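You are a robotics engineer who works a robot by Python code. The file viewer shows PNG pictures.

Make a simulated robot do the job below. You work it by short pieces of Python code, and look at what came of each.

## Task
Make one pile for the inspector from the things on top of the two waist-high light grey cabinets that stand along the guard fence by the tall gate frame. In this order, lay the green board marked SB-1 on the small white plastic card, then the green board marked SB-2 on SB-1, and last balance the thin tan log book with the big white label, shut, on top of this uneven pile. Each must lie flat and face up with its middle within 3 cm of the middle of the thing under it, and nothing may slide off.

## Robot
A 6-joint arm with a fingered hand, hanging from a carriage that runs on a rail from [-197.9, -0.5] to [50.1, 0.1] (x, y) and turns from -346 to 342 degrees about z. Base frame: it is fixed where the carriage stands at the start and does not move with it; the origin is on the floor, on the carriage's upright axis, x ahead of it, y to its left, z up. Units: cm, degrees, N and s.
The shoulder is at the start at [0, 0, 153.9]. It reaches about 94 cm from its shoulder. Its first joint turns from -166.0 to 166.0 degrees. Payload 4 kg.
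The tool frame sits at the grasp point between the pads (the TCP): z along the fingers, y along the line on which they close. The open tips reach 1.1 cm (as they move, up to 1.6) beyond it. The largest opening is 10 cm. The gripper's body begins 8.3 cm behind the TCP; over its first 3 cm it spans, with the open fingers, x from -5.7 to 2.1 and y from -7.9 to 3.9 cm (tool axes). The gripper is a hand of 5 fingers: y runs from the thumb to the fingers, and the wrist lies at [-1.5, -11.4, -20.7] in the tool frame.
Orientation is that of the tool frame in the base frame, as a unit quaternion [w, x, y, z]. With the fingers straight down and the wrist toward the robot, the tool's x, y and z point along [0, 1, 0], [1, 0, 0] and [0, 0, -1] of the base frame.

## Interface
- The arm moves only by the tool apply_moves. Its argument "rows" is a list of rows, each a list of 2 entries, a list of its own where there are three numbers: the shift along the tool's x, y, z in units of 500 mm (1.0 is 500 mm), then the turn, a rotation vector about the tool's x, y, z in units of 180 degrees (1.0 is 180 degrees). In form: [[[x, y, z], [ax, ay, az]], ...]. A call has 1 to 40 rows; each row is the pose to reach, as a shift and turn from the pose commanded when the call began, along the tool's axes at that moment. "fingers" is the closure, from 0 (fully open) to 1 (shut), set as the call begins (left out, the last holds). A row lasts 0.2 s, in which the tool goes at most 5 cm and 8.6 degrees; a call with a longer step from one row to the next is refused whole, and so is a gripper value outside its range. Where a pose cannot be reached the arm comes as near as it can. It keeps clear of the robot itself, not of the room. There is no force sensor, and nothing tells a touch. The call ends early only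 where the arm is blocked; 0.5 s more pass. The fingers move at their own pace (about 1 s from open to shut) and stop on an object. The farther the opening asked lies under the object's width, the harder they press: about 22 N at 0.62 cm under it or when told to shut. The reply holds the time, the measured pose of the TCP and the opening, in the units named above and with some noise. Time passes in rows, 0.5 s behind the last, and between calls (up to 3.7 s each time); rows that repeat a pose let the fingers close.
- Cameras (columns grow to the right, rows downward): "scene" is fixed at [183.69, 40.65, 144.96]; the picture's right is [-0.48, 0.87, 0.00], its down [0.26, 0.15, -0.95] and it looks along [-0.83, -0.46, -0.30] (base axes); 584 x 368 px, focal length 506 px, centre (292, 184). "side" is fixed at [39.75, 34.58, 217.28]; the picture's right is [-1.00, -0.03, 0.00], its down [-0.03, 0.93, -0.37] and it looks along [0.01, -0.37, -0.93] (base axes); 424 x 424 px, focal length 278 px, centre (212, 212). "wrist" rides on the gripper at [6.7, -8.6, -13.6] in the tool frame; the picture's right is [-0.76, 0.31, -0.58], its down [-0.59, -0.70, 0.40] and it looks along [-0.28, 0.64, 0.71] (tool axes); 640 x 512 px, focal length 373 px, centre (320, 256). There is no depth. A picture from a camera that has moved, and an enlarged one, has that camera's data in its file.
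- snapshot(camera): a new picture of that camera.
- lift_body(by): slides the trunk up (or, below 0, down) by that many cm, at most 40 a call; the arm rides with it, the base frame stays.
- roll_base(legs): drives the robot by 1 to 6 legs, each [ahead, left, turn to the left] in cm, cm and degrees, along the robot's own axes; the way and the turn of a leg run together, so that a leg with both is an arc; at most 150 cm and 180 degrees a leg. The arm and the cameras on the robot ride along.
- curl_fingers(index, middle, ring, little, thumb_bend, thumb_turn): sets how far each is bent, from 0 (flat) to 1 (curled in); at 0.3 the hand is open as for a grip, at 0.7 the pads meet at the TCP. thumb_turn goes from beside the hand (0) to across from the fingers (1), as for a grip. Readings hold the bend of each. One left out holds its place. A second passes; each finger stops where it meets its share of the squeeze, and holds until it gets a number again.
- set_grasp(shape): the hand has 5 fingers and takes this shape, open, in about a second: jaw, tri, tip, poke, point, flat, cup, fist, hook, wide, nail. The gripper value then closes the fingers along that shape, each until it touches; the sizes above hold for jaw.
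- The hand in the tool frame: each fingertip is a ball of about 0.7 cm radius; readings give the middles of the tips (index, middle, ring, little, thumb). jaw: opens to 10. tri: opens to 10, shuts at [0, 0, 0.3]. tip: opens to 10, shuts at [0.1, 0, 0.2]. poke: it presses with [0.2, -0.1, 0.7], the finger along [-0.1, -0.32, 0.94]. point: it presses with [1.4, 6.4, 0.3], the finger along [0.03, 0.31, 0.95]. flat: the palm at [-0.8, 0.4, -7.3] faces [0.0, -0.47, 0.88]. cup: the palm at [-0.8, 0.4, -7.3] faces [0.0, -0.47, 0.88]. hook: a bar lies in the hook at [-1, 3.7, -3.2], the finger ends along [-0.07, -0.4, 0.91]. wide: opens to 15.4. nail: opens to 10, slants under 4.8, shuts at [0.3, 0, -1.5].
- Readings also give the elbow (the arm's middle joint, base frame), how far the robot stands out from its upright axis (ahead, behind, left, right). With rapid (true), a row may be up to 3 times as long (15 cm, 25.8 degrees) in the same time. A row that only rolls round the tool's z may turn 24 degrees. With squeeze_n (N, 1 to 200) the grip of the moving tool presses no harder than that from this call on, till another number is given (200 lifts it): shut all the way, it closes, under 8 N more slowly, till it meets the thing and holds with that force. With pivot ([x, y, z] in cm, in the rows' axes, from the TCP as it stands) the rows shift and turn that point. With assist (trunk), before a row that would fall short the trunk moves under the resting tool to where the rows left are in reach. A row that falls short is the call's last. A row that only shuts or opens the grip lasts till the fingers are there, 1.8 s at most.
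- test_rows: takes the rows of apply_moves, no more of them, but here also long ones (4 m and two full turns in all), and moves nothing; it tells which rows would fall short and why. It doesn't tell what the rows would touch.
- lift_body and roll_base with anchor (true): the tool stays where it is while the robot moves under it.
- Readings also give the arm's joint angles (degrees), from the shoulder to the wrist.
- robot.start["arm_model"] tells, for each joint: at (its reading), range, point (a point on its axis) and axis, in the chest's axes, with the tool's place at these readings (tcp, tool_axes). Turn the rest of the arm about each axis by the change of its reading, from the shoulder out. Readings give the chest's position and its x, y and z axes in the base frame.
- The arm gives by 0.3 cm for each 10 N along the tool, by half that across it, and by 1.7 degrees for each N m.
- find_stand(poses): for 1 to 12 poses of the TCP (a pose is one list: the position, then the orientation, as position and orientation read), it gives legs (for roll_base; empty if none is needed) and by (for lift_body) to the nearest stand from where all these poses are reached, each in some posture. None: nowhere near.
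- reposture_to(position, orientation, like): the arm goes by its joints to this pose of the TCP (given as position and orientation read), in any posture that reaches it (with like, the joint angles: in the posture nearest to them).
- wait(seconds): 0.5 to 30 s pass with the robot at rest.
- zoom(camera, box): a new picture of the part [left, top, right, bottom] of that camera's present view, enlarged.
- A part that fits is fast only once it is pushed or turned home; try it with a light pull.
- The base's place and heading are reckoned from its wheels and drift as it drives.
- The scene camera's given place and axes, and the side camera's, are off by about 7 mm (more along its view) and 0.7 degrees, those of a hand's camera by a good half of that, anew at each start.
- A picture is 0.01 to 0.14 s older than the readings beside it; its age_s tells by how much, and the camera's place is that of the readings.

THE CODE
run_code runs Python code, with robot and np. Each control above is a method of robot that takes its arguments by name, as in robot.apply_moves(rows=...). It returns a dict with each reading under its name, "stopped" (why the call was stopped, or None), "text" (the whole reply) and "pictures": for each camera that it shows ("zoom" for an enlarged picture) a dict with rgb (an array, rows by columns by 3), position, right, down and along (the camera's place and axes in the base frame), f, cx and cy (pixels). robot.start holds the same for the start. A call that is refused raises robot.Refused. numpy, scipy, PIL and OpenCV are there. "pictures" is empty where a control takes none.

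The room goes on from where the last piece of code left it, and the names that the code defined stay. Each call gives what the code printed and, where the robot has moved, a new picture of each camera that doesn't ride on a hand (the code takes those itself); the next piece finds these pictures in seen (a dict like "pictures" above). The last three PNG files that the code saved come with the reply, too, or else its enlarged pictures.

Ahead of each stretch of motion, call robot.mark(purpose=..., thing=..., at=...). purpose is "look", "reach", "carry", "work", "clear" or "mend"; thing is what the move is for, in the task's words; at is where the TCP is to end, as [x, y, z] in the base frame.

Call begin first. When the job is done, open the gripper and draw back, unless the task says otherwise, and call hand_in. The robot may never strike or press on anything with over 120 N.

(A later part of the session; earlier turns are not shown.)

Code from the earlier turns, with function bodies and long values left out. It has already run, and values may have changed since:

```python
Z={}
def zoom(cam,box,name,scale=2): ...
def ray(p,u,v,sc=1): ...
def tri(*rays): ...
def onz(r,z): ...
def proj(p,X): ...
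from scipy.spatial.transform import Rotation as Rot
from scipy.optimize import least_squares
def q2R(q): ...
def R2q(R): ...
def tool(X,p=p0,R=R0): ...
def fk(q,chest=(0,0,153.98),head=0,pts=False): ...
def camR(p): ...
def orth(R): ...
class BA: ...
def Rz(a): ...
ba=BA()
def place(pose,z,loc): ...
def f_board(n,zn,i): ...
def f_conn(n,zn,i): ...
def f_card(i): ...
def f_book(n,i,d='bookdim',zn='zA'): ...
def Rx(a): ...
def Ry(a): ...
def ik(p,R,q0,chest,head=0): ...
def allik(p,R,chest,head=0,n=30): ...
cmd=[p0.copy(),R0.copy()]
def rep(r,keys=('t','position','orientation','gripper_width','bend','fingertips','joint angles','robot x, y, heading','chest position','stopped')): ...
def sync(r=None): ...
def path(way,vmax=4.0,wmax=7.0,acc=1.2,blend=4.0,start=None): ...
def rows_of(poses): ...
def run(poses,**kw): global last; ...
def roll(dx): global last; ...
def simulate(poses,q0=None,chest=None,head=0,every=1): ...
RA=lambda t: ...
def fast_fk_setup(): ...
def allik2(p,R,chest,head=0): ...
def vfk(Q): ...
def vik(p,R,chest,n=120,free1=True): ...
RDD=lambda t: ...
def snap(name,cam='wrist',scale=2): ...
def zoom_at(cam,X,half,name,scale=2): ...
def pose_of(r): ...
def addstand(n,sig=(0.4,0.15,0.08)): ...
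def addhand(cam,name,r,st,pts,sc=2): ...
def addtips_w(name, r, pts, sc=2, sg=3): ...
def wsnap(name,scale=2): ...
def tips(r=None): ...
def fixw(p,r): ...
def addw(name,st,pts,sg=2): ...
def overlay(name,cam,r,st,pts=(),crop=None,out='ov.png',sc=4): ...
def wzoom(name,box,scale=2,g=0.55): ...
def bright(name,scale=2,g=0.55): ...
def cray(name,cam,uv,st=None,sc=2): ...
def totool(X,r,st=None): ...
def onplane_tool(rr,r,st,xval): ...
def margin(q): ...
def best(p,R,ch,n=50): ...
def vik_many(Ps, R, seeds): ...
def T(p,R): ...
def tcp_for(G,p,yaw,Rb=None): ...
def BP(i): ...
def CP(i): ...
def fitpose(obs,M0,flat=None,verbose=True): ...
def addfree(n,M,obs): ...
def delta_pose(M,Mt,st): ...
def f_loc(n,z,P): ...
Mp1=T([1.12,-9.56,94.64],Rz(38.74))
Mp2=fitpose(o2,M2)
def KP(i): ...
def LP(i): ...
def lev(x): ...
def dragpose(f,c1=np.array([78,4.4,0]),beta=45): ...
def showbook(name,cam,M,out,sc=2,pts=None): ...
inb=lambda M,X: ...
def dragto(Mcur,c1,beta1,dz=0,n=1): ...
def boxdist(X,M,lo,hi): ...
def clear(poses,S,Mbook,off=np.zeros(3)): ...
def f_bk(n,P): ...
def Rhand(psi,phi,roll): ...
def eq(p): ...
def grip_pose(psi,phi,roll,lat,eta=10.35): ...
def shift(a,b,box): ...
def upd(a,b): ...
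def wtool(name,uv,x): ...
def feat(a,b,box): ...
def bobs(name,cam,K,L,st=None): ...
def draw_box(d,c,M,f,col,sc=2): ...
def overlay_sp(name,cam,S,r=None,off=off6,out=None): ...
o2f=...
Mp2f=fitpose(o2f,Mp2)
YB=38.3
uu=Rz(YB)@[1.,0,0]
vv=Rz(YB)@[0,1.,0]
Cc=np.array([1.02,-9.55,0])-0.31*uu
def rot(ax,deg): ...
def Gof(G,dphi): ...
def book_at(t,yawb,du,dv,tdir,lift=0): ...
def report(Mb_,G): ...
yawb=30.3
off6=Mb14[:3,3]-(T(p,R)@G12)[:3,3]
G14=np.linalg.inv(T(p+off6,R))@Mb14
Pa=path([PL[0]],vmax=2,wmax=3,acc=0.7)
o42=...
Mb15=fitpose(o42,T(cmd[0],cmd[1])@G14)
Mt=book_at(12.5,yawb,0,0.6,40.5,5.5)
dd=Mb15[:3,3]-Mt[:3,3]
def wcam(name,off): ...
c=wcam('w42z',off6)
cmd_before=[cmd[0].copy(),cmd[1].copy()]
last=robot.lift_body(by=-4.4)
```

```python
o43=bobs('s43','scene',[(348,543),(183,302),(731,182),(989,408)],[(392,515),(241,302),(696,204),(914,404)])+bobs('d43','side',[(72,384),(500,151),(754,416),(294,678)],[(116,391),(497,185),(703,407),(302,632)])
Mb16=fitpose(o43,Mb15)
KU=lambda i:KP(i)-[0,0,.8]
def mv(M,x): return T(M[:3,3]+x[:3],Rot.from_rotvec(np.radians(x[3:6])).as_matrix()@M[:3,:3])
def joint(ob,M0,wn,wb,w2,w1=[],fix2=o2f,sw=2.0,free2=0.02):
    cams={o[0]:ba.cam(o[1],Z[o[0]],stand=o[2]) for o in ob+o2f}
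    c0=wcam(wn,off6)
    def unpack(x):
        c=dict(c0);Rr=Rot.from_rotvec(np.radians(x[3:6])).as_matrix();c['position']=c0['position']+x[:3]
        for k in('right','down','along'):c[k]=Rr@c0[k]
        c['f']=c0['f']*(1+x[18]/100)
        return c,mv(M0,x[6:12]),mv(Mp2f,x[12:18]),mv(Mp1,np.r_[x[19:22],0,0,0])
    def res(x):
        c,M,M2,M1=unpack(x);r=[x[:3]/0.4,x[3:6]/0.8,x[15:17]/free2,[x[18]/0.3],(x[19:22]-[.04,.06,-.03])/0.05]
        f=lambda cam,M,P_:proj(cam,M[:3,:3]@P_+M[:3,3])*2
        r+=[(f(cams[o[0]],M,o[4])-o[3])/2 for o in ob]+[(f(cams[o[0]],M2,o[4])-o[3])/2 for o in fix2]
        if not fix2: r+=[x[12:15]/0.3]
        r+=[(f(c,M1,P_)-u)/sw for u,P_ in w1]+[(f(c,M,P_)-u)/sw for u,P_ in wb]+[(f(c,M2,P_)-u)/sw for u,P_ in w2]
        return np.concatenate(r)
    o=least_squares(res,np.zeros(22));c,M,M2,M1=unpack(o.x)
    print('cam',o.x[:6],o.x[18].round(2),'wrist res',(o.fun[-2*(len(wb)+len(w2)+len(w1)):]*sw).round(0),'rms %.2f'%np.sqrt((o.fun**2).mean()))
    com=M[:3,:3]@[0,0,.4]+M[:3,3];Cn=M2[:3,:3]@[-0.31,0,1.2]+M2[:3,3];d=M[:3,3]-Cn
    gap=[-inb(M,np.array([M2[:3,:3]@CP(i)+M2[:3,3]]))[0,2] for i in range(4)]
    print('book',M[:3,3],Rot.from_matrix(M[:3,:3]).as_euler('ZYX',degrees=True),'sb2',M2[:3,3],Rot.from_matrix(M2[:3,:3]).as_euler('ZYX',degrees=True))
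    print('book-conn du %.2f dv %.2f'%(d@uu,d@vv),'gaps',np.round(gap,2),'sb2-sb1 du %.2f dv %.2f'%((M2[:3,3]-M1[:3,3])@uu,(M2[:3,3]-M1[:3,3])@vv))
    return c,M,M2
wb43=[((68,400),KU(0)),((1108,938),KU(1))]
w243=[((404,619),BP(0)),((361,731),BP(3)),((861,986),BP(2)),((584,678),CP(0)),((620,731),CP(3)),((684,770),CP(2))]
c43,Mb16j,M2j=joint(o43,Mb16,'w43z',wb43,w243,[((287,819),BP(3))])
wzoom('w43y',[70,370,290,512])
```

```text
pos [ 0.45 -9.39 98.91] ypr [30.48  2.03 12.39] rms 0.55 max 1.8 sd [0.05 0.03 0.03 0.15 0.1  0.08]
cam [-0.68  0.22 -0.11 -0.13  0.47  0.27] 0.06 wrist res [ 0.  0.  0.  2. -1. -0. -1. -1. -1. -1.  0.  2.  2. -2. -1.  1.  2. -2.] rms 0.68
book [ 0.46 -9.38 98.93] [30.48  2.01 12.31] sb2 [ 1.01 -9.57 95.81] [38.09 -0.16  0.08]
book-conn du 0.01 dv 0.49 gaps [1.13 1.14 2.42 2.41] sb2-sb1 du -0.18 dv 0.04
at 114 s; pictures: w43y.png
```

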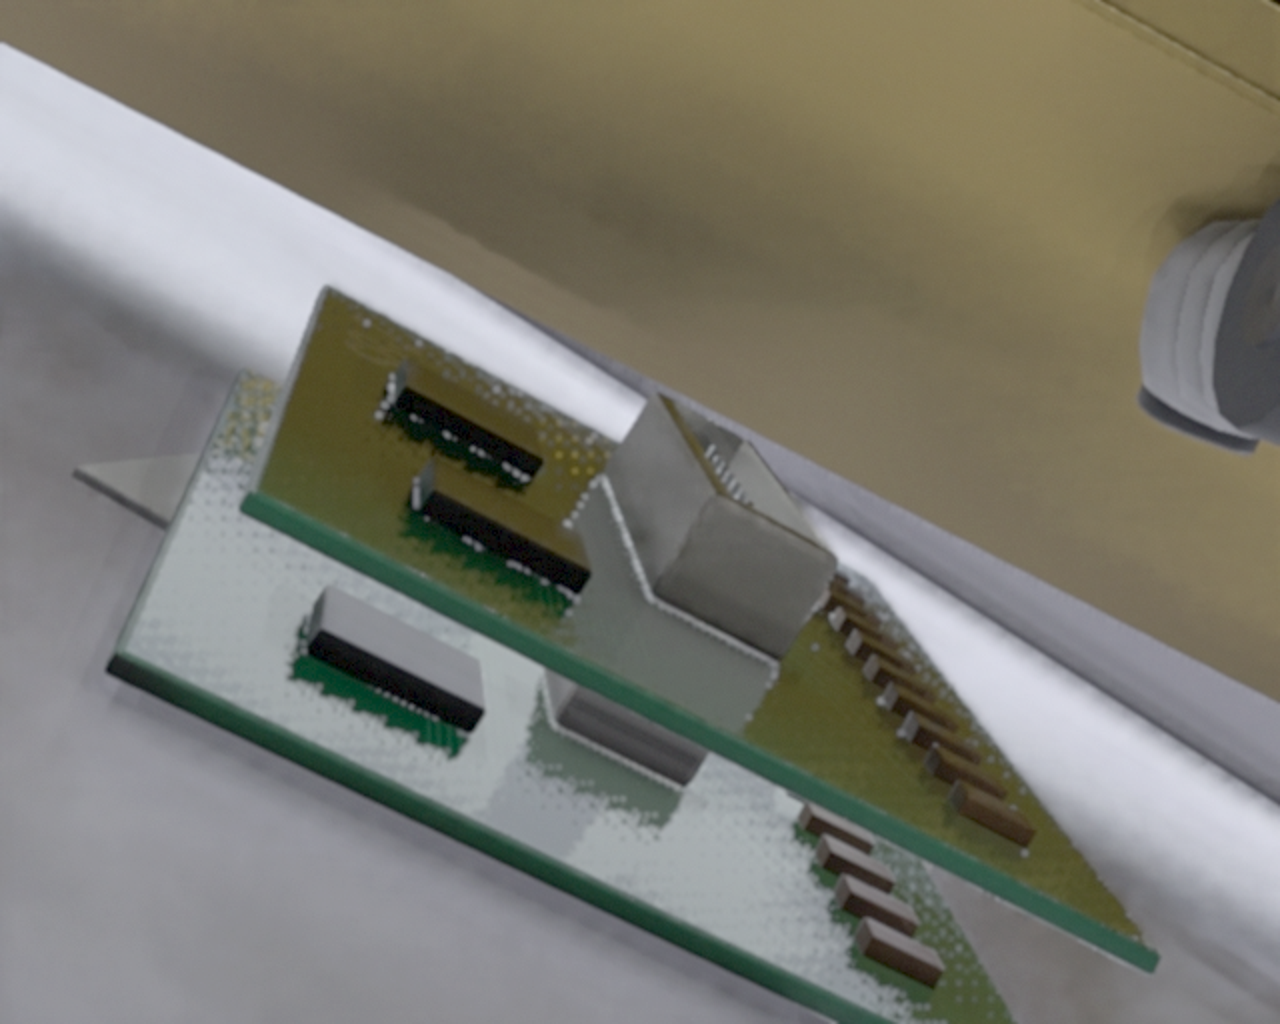

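```python
cmd[0]=cmd_before[0]+[0,0,-4.4];cmd[1]=cmd_before[1].copy()
print(cmd[0],last['position'])
Gp=np.linalg.inv(T(cmd[0]+off6,cmd[1]))@Mb16j
Mc=Mb16j.copy();Mc[2,3]-=1.16
Eo=M2j[:3,:3]@[-0.31,-2.98,1.2]+M2j[:3,3]
def level_to(M,t,E=Eo):
    n=M[:3,2];t0=np.degrees(np.arccos(n[2]));ax=np.cross(n,[0,0,1.]);ax/=np.linalg.norm(ax);Rr=rot(ax,t0-t)
    return T(E+Rr@(M[:3,3]-E),Rr@M[:3,:3])
t0=np.degrees(np.arccos(Mc[2,2]));print(t0)
def lifted(M,dz): M=M.copy();M[2,3]+=dz;return M
P1=[report(lifted(Mc,dz),Gp) for dz in (0.85,0.4,0.05)]
P1+=[report(level_to(Mc,t0-(t0-8.5)*s),Gof(Gp,9*s)) for s in (0.15,0.37,0.62,0.85,1.0)]
run(P1);print(last['t'],last['bend'],last['fingertips'],last['joint angles'],last['chest position'])
zoom_at('scene',[1,-8,99],36,'s44')
zoom_at('side',[-1,-8,99],54,'d44')
wzoom('w44z',[0,230,400,512])
```

```text
[ -4.9   -3.73 103.39] [-4.78, -3.57, 103.35]
12.469143033044139
TCP [ -5.08  -3.29 103.18] psi 41.0 phi 17.6 roll 0.7 hand [1.6 2.  1.4 3.5 1.7 2.9 2.4 2.8 4.7] corner 1.15 sb2 1.02
TCP [ -5.08  -3.29 102.73] psi 41.0 phi 17.6 roll 0.7 hand [1.4 1.8 1.1 3.3 1.2 2.5 2.  2.3 4.5] corner 0.70 sb2 0.58
TCP [ -5.08  -3.29 102.38] psi 41.0 phi 17.6 roll 0.7 hand [1.1 1.6 0.9 3.2 0.9 2.3 1.6 2.  4.3] corner 0.35 sb2 0.24
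TCP [ -5.09  -3.28 102.14] psi 41.0 phi 18.3 roll 0.7 hand [1.2 1.6 1.  3.2 0.9 2.3 1.6 2.  4.3] corner 0.40 sb2 0.23
TCP [ -5.11  -3.27 101.87] psi 41.0 phi 19.4 roll 0.7 hand [1.4 1.8 1.2 3.3 1.  2.4 1.7 2.  4.4] corner 0.55 sb2 0.29
TCP [ -5.12  -3.26 101.56] psi 41.0 phi 20.7 roll 0.7 hand [1.5 2.  1.3 3.5 1.1 2.5 1.8 2.  4.5] corner 0.72 sb2 0.35
TCP [ -5.13  -3.25 101.28] psi 41.1 phi 21.9 roll 0.7 hand [1.7 2.1 1.5 3.6 1.2 2.6 1.8 2.  4.6] corner 0.87 sb2 0.41
TCP [ -5.14  -3.25 101.09] psi 41.1 phi 22.6 roll 0.7 hand [1.8 2.2 1.6 3.7 1.3 2.7 1.9 2.1 4.6] corner 0.97 sb2 0.45
rows 8 err [-0.09  0.18  0.18] [-0.46 -0.11 -0.31] stopped None
116.1 [0.88, 0.87, 1.0, 0.99, 0.67, 1.0] [[0.34, -1.51, -2.19], [-1.01, -1.47, -2.24], [-2.37, -2.18, -5.2], [-3.38, -1.9, -5.41], [-0.13, -2.94, 0.77]] [-22.6, 37.0, 0.0, 54.6, 71.9, 14.2, -1.1] [-72.98, -0.28, 128.69]
at 116 s; pictures: scene, side, s44.png, d44.png, w44z.png
```

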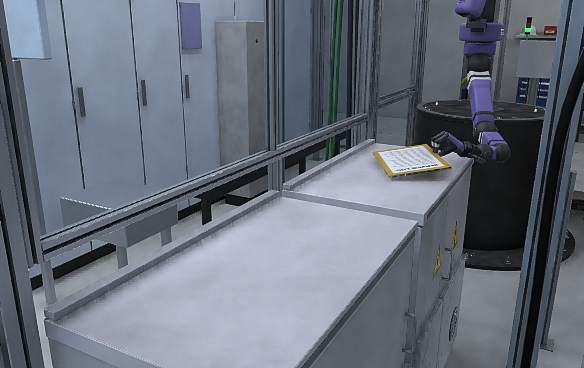

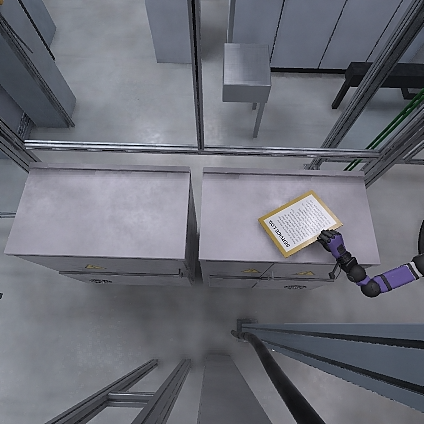

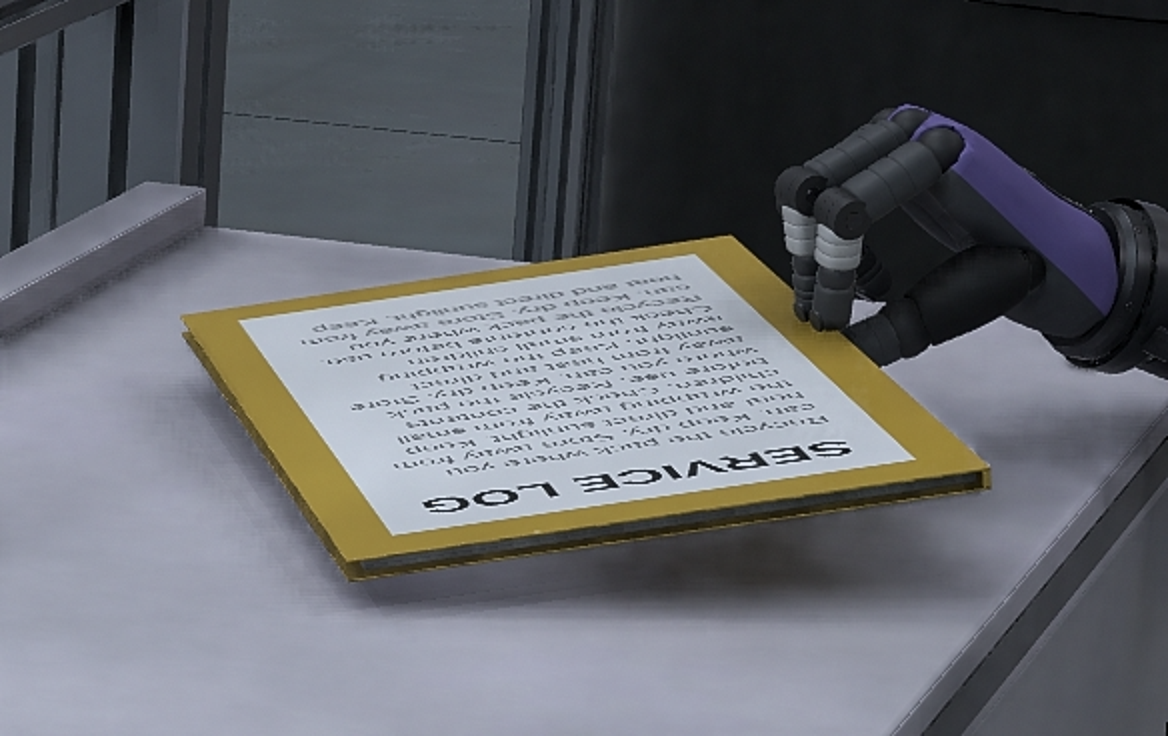

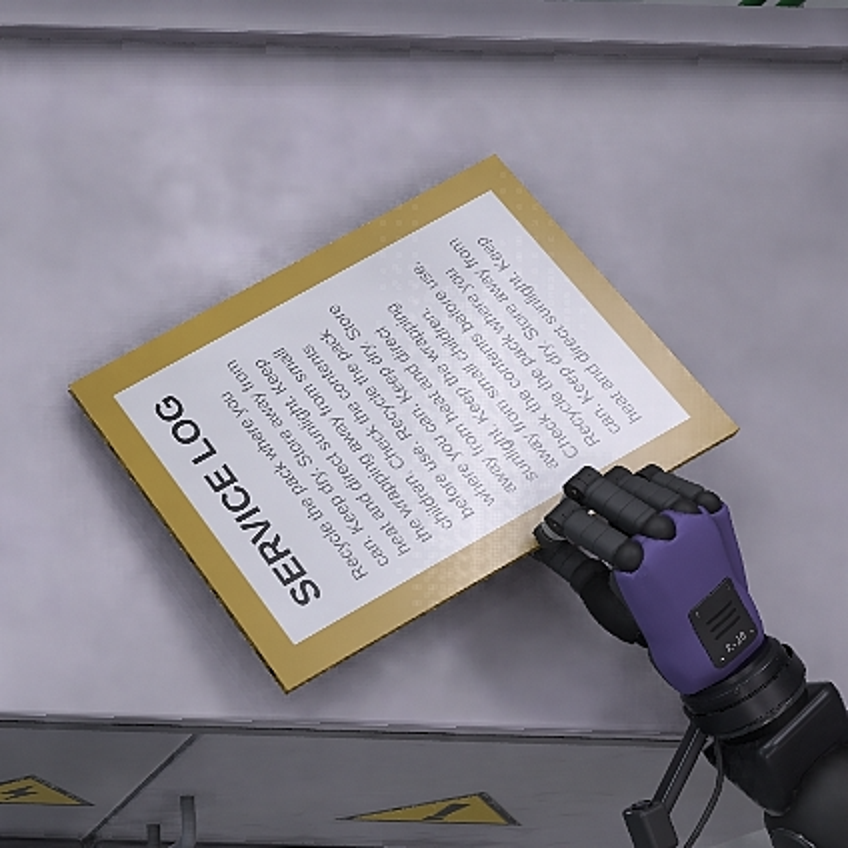

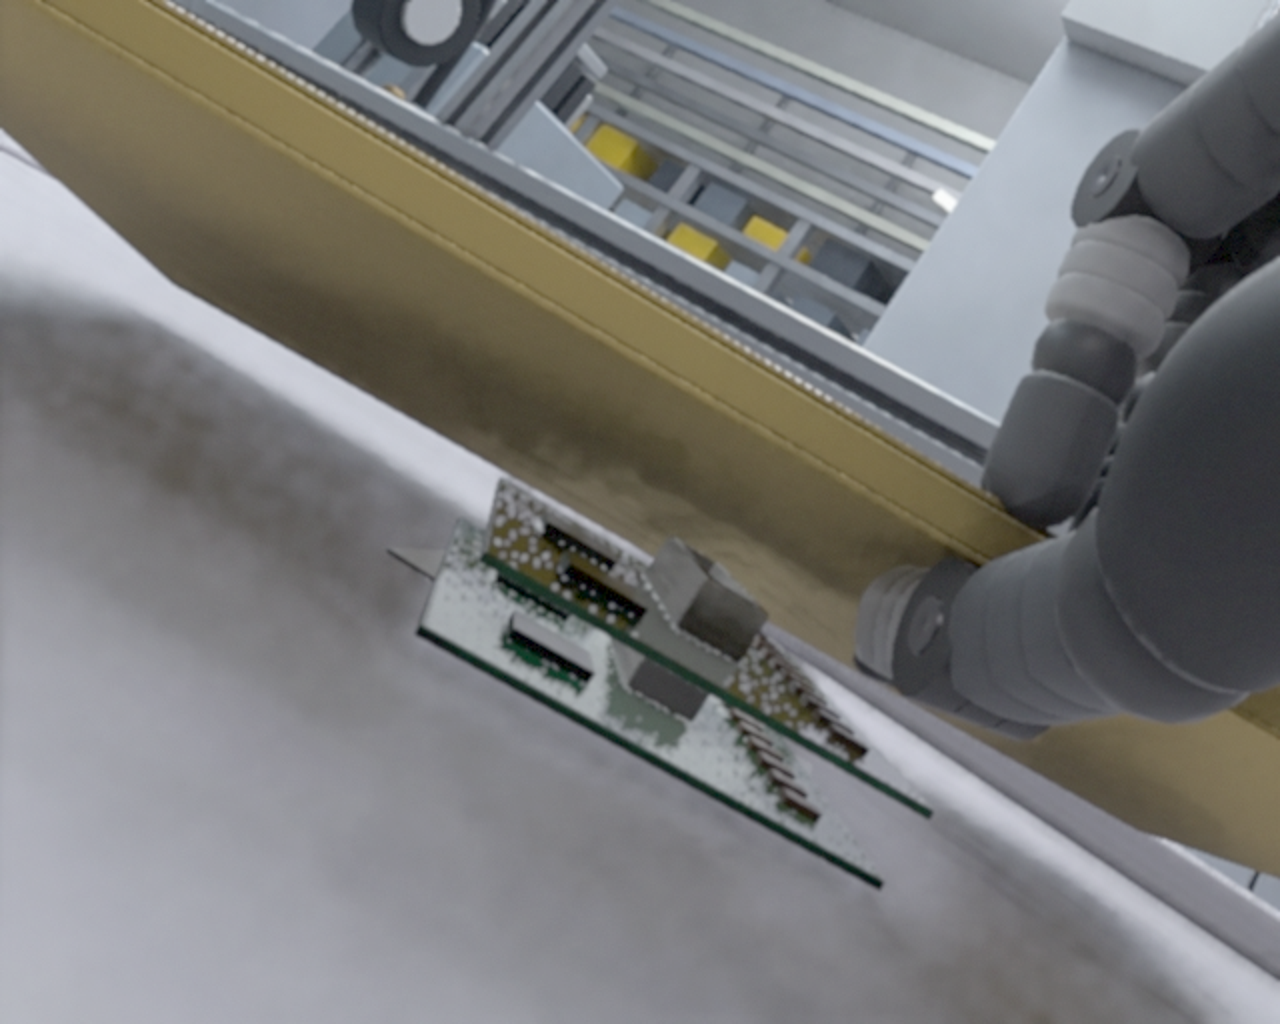

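```python
o44=bobs('s44','scene',[(345,562),(180,317),(731,236),(991,467)],[(392,536),(237,321),(694,254),(916,460)])+bobs('d44','side',[(67,386),(495,153),(740,430),(287,691)],[(112,396),(491,190),(691,418),(296,644)])
Mb17=fitpose(o44,Mb16)
wb44=[((178,286),KU(0)),((1142,831),KU(1))]
w244=[((500,479),BP(0)),((486,553),BP(3)),((932,812),BP(2)),((675,537),CP(0)),((709,577),CP(3)),((767,613),CP(2))]
w144=[((420,625),BP(3)),((883,881),BP(2)),((459,518),BP(0))]
c44,Mb17j,M2k=joint(o44,Mb17,'w44z',wb44,w244,w144,fix2=[],free2=2)
c44,Mb17j,M2k=joint(o44,Mb17,'w44z',wb44,w244,w144)
Mpl=level_to(Mc,8.5);print('plan',Mpl[:3,3],Rot.from_matrix(Mpl[:3,:3]).as_euler('ZYX',degrees=True))
print(inb(Mb17j,tips()+off6))
```

```text
pos [ 0.47 -9.37 97.54] ypr [30.69  2.02  8.36] rms 0.49 max 0.9 sd [0.05 0.03 0.03 0.15 0.1  0.08]
cam [-0.45  0.2  -0.21 -0.12  0.51  0.46] 0.07 wrist res [-1. -0.  1.  1.  2. -1. -1.  1. -1. -0.  2. -0. -1. -1.  0. -1. -3. -1.
 -0.  1.  3.  2.] rms 0.56
book [ 0.46 -9.38 97.54] [30.67  1.99  8.3 ] sb2 [ 1.07 -9.67 95.75] [38.36  0.01  0.1 ]
book-conn du 0.00 dv 0.62 gaps [0.05 0.07 0.94 0.92] sb2-sb1 du -0.20 dv -0.06
cam [-0.47  0.25 -0.15 -0.06  0.49  0.43] 0.12 wrist res [-1.  1.  0.  0.  2. -1. -1.  2. -2. -0.  3. -1. -2. -2.  0.  0. -3. -1.
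  0.  0.  3.  2.] rms 0.70
book [ 0.45 -9.38 97.55] [30.66  1.98  8.25] sb2 [ 1.01 -9.57 95.81] [38.19 -0.16  0.07]
book-conn du -0.01 dv 0.50 gaps [0.02 0.04 0.91 0.89] sb2-sb1 du -0.19 dv 0.05
plan [ 0.43 -9.34 97.53] [30.36  1.37  8.39]
[[-1.88 11.27  1.49]
 [-3.22 11.07  1.52]
 [-5.09 13.83  1.51]
 [-6.12 13.79  1.81]
 [-1.87  8.7  -0.61]]
at 116 s; pictures: none, as the robot has not moved
```

```python
Gq=np.linalg.inv(T(cmd[0]+off6,cmd[1]))@Mb17j
t0=np.degrees(np.arccos(Mb17j[2,2]))
P2_=[report(level_to(Mb17j,t0-(t0-1.6)*s),Gof(Gq,11*s)) for s in (0.1,0.28,0.5,0.7,0.86,0.96,1.0)]
simulate(P2_,head=0,every=3)
run(P2_);print(last['t'],last['bend'],last['fingertips'],last['joint angles'],last['chest position'])
zoom_at('scene',[1,-8,99],36,'s45')
zoom_at('side',[-1,-8,99],54,'d45')
wzoom('w45z',[0,230,400,512])
```

```text
TCP [ -5.15  -3.24 100.9 ] psi 41.1 phi 23.0 roll 0.7 hand [1.8 2.2 1.6 3.7 1.3 2.6 1.8 2.  4.6] corner 0.99 sb2 0.48
TCP [ -5.18  -3.23 100.55] psi 41.2 phi 23.8 roll 0.8 hand [1.8 2.2 1.6 3.7 1.2 2.6 1.7 1.8 4.6] corner 1.22 sb2 0.57
TCP [ -5.21  -3.22 100.13] psi 41.2 phi 24.7 roll 0.9 hand [1.8 2.2 1.6 3.7 1.1 2.5 1.5 1.6 4.6] corner 1.50 sb2 0.68
TCP [-5.22 -3.21 99.75] psi 41.3 phi 25.5 roll 0.9 hand [1.8 2.2 1.6 3.7 1.  2.4 1.4 1.5 4.6] corner 1.76 sb2 0.77
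TCP [-5.23 -3.21 99.44] psi 41.4 phi 26.2 roll 1.0 hand [1.7 2.2 1.5 3.7 0.9 2.4 1.3 1.4 4.5] corner 1.97 sb2 0.85
TCP [-5.24 -3.21 99.25] psi 41.4 phi 26.6 roll 1.0 hand [1.7 2.2 1.5 3.7 0.9 2.4 1.2 1.3 4.5] corner 2.10 sb2 0.90
TCP [-5.24 -3.22 99.17] psi 41.4 phi 26.7 roll 1.0 hand [1.7 2.1 1.5 3.7 0.8 2.3 1.2 1.2 4.5] corner 2.15 sb2 0.92
0 [ -4.97  -3.68 100.81] [-23.  37.  55.  72.  13.  -1.] e0.00 elbow [-50.   9. 101.] j4 [-27.  19.  98.] j5 [-21.  13.  98.]
3 [-5.04 -3.65 99.65] [-23.  36.  55.  72.  11.  -1.] e0.00 elbow [-50.   9. 101.] j4 [-27.  19.  98.] j5 [-22.  13.  98.]
6 [-5.06 -3.65 99.08] [-23.  36.  55.  72.  10.  -1.] e0.00 elbow [-50.   9. 101.] j4 [-27.  19.  98.] j5 [-22.  13.  98.]
rows 7 err [ 0.12  0.15 -0.02] [-0.6  -0.3  -0.25] stopped None
117.7 [0.86, 0.87, 1.0, 0.99, 0.67, 0.97] [[0.37, -1.38, -1.85], [-0.96, -1.57, -2.01], [-2.37, -2.18, -5.2], [-3.38, -1.9, -5.41], [0.81, -2.93, 0.78]] [-22.8, 36.8, 0.0, 54.2, 72.2, 10.6, 0.0] [-72.98, -0.27, 128.69]
at 118 s; pictures: scene, side, s45.png, d45.png, w45z.png
```

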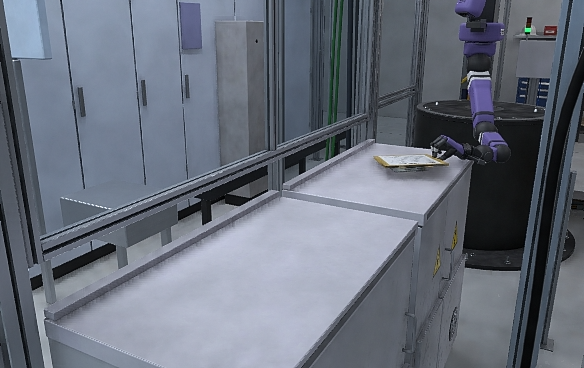

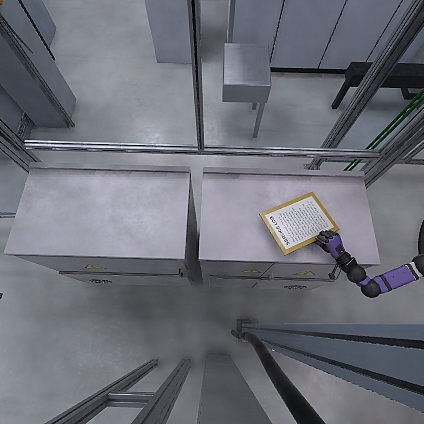

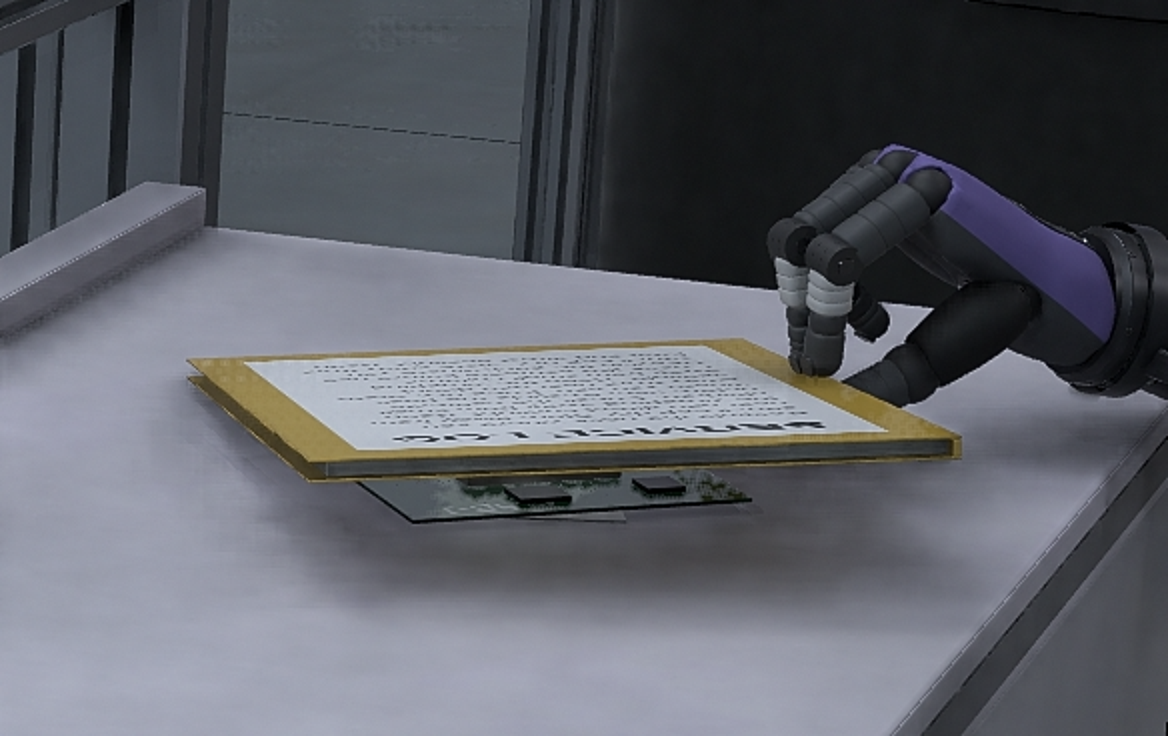

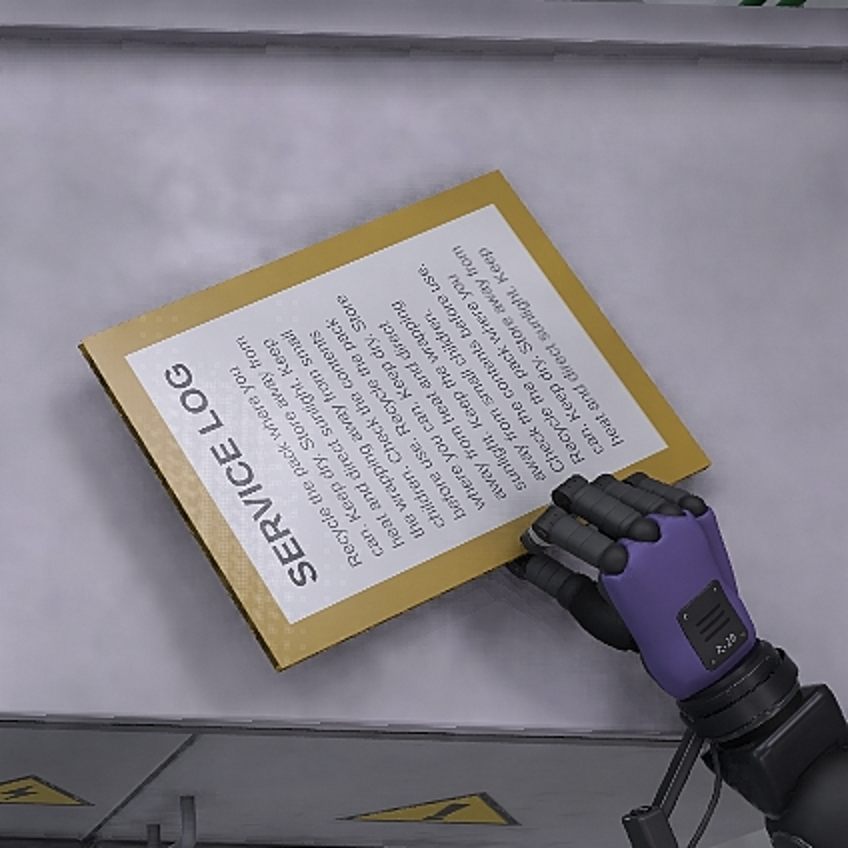

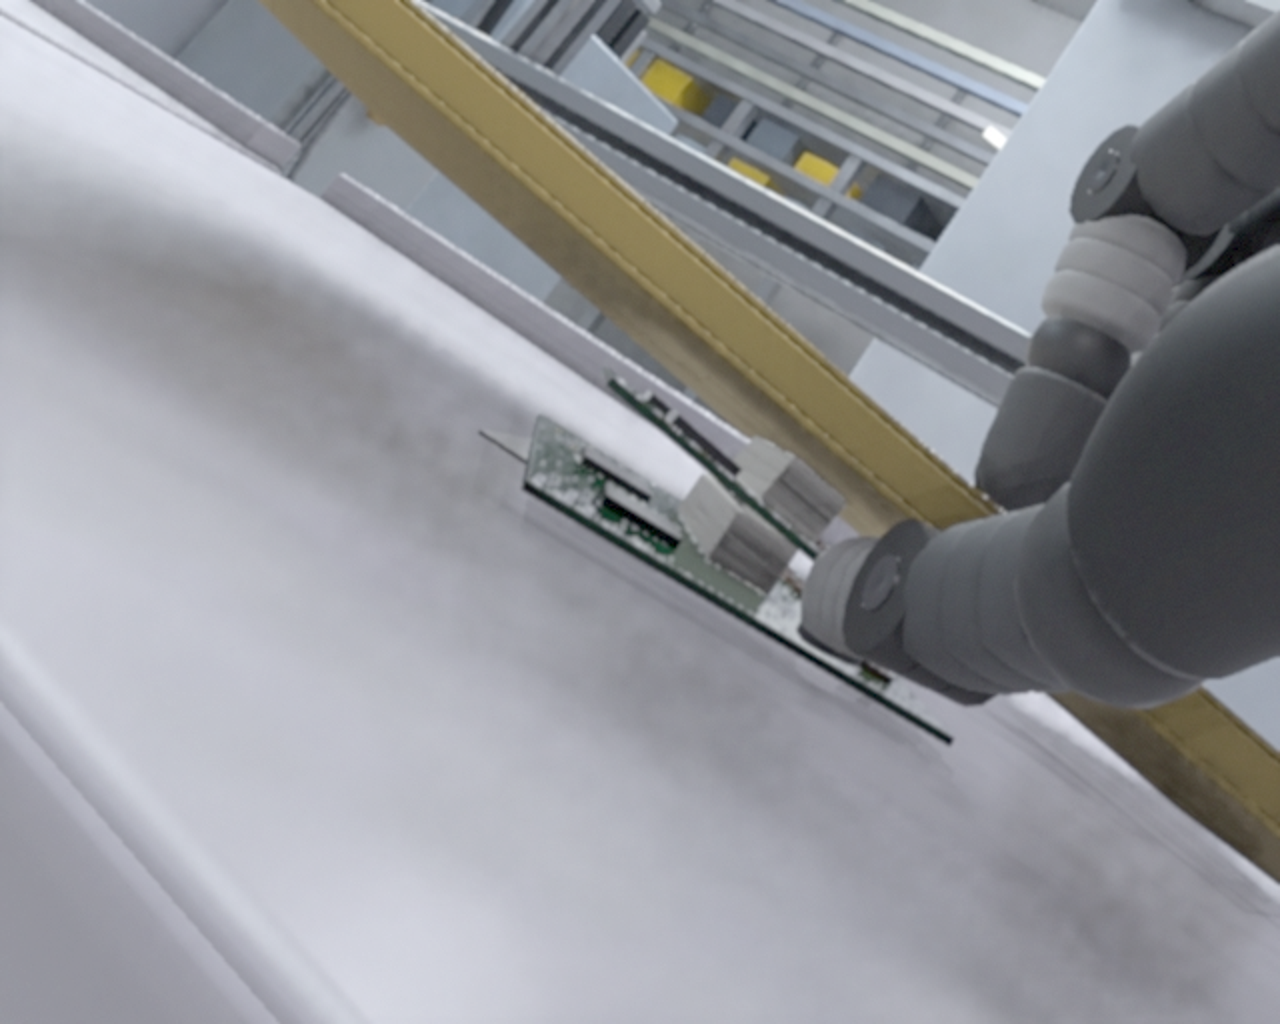

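```python
o45=bobs('s45','scene',[(307,462),(187,360),(741,338),(962,437)],[(357,449),(244,362),(703,346),(887,431)])+bobs('d45','side',[(81,343),(498,169),(710,467),(282,669)],[(124,355),(492,204),(668,448),(290,624)])
Mb18=fitpose(o45,Mb17)
Fp=T(Cc,Rz(YB))
print('book in pile frame',np.linalg.inv(Fp)@Mb18)
print('tips in book',inb(Mb18,tips()+off6))
print('tips in pile',inb(Fp,tips()+off6))
for i in range(4): print(i,Mb18[:3,:3]@KU(i)+Mb18[:3,3])
wzoom('w45y',[170,310,330,438])
zoom_at('scene',[-4,-5,98],18,'s45z')
zoom_at('side',[-7,-3,98],22,'d45z')
```

```text
pos [ 0.48 -9.81 97.11] ypr [27.33 -7.7   2.65] rms 0.6 max 1.7 sd [0.05 0.03 0.03 0.14 0.1  0.08]
book in pile frame [[ 0.97  0.18 -0.14 -0.28]
 [-0.19  0.98 -0.02  0.13]
 [ 0.13  0.05  0.99  0.06]
 [ 0.    0.    0.    1.  ]]
tips in book [[-1.8  10.93  1.37]
 [-3.15 10.85  1.44]
 [-5.12 13.62  2.42]
 [-6.07 13.47  2.89]
 [-1.29  9.29 -1.19]]
tips in pile [[-0.2  11.18  1.68]
 [-1.54 11.35  1.56]
 [-3.09 14.43  2.4 ]
 [-4.11 14.45  2.72]
 [ 0.34  9.52 -0.86]]
0 [ 19.23 -12.49  98.69]
1 [ -8.06 -26.59  94.53]
2 [-18.27  -7.13  95.54]
3 [ 9.02  6.97 99.69]
at 118 s; pictures: w45y.png, s45z.png, d45z.png
```

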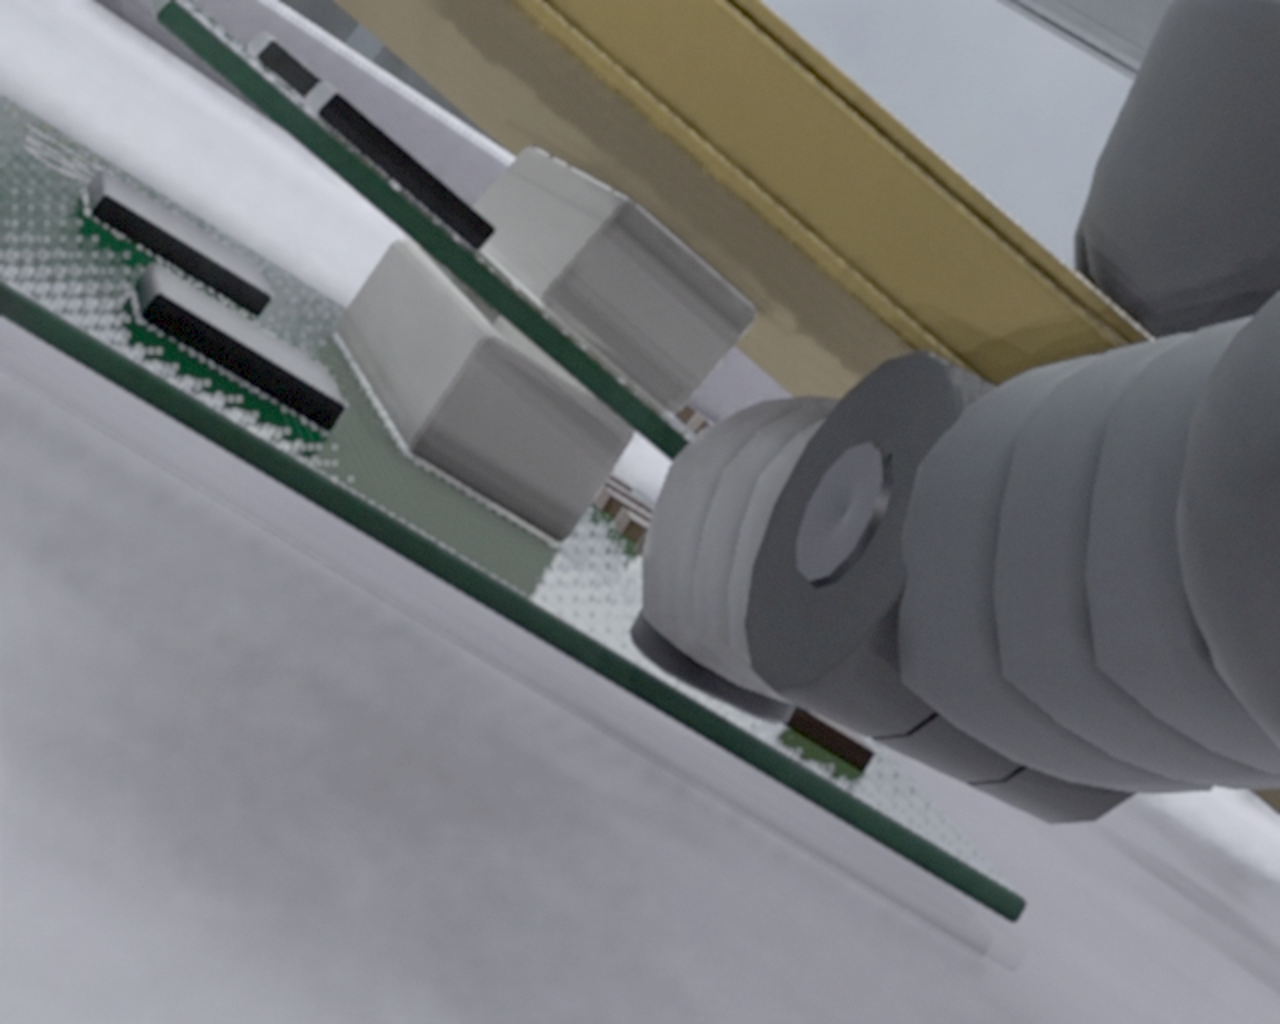

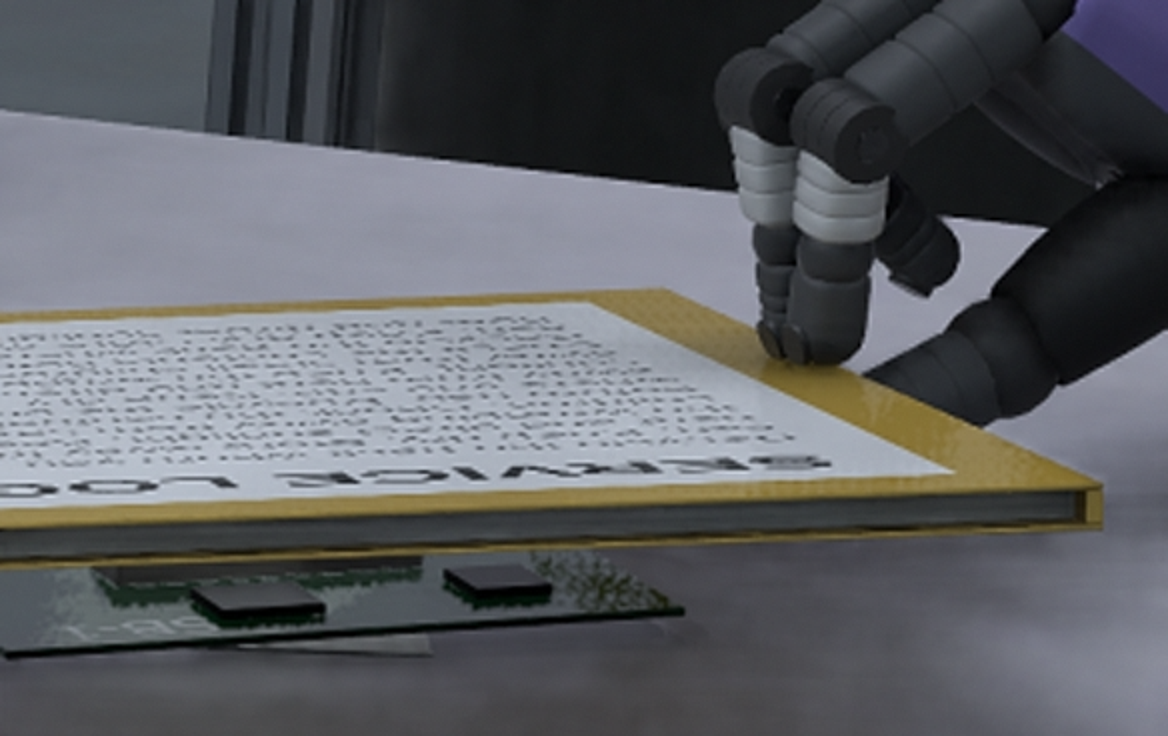

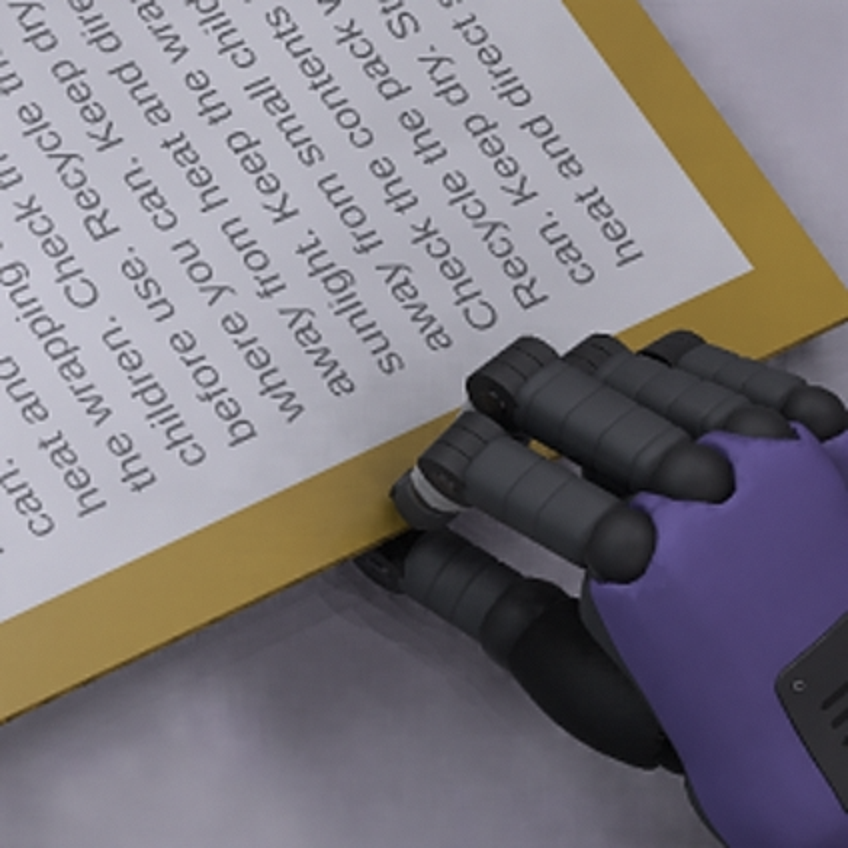

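```python
robot.mark(purpose='clear',thing='thin tan log book',at=[-5.0,-3.6,99.1])
last=robot.curl_fingers(thumb_bend=0.49);print(last['t'],last['bend'],last['fingertips'],last['position'],last['stopped'])
wzoom('w46z',[0,230,400,512])
zoom_at('scene',[1,-8,99],36,'s46')
zoom_at('side',[-1,-8,99],54,'d46')
```

```text
119.0 [0.89, 0.88, 1.0, 0.99, 0.43, 1.0] [[0.39, -1.74, -2.31], [-0.98, -1.59, -2.31], [-2.37, -2.18, -5.2], [-3.38, -1.9, -5.41], [0.97, -4.0, 0.18]] [-4.97, -3.39, 99.16] None
at 120 s; pictures: scene, side, w46z.png, s46.png, d46.png
```

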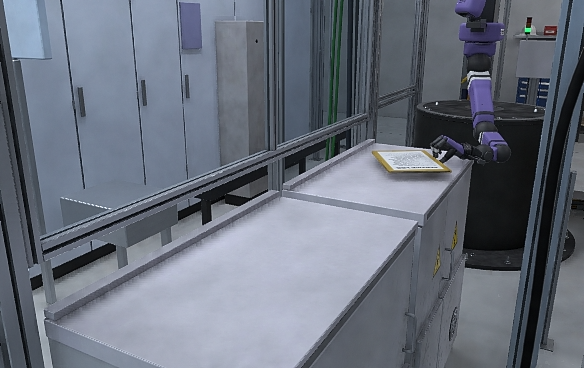

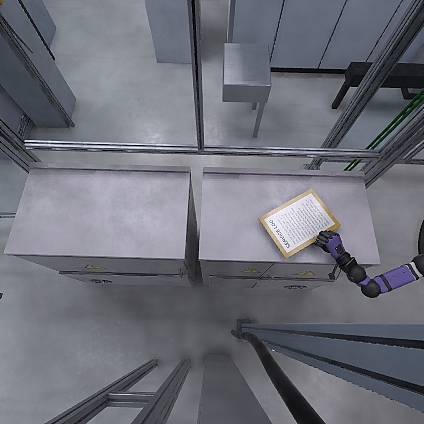

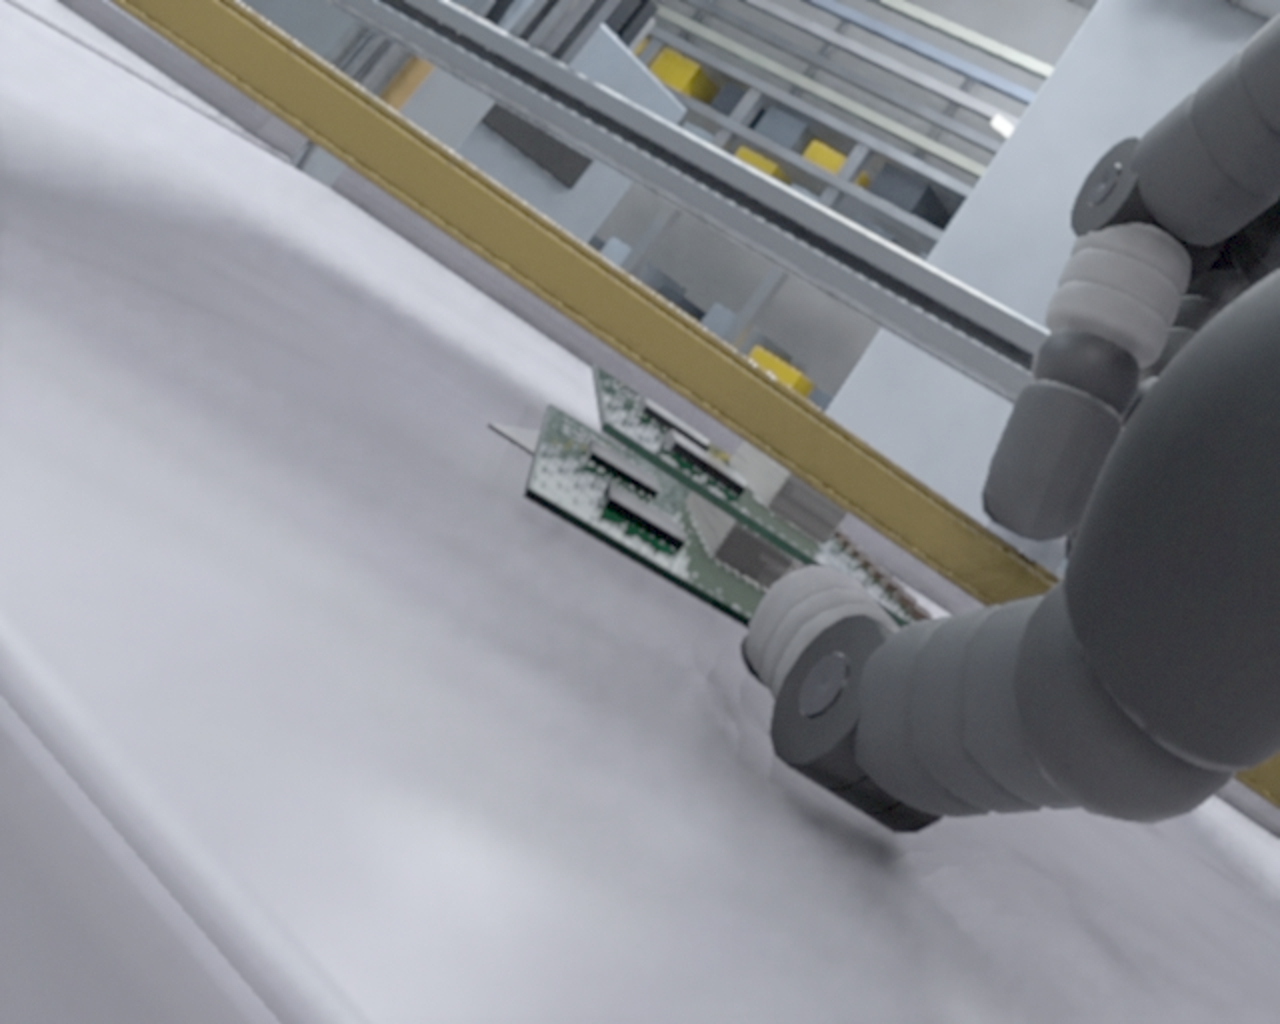

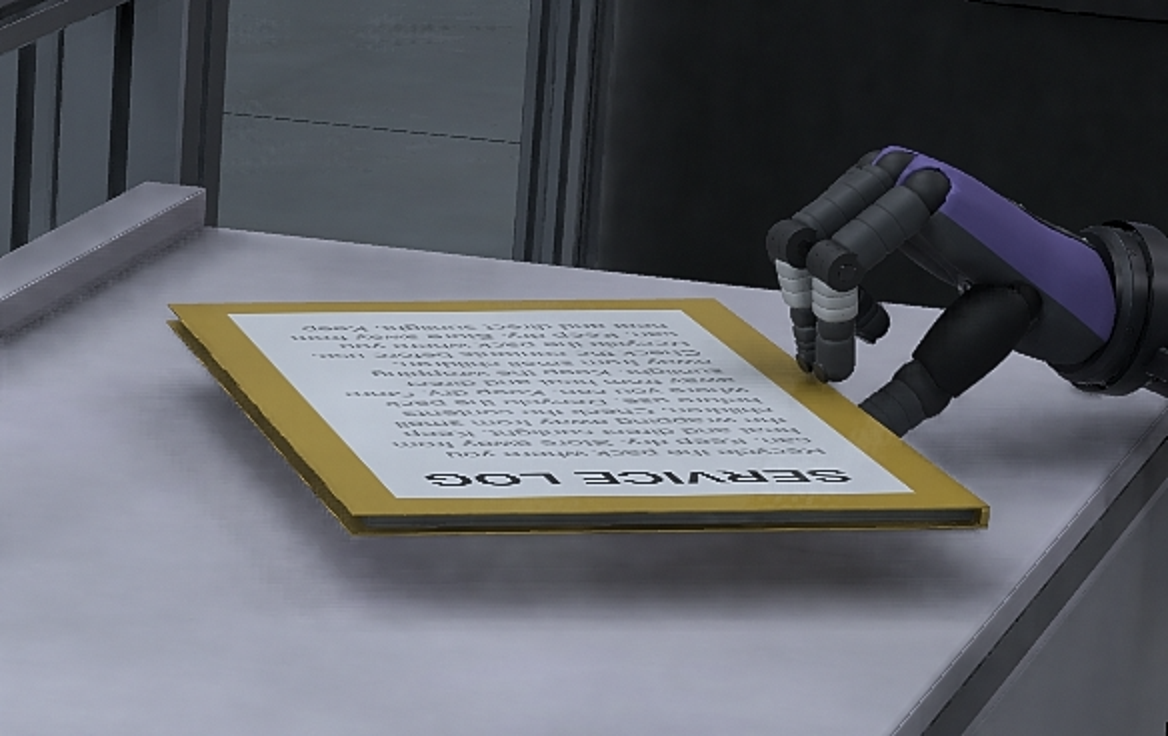

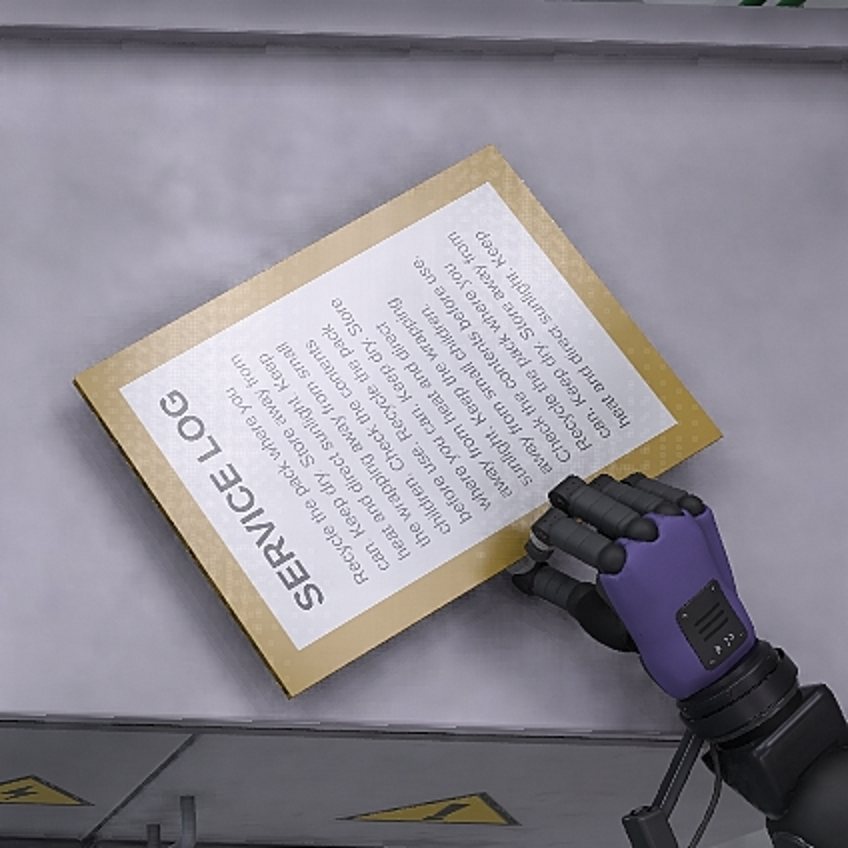

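```python
o46=bobs('s46','scene',[(351,515),(166,305),(714,298),(989,508)],[(396,498),(227,314),(680,309),(916,493)])+bobs('d46','side',[(73,379),(492,144),(723,436),(291,697)],[(118,390),(488,182),(678,423),(299,650)])
Mb19=fitpose(o46,Mb17)
print('book in pile frame',(np.linalg.inv(Fp)@Mb19)[:3,3])
print('tips in book',inb(Mb19,tips()+off6))
wzoom('w47z',[0,230,400,512])
wzoom('w47y',[140,310,300,438])
zoom_at('scene',[1,-8,99],36,'s47')
```

```text
pos [ 0.38 -9.68 97.01] ypr [31.82 -0.1   0.03] rms 0.45 max 1.1 sd [0.05 0.03 0.03 0.15 0.1  0.08]
book in pile frame [-0.27  0.3  -0.04]
tips in book [[-1.19 11.51  1.72]
 [-2.54 11.23  1.83]
 [-4.36 13.83  2.57]
 [-5.38 13.73  2.9 ]
 [-0.38 10.4  -1.4 ]]
at 120 s; pictures: w47z.png, w47y.png, s47.png
```

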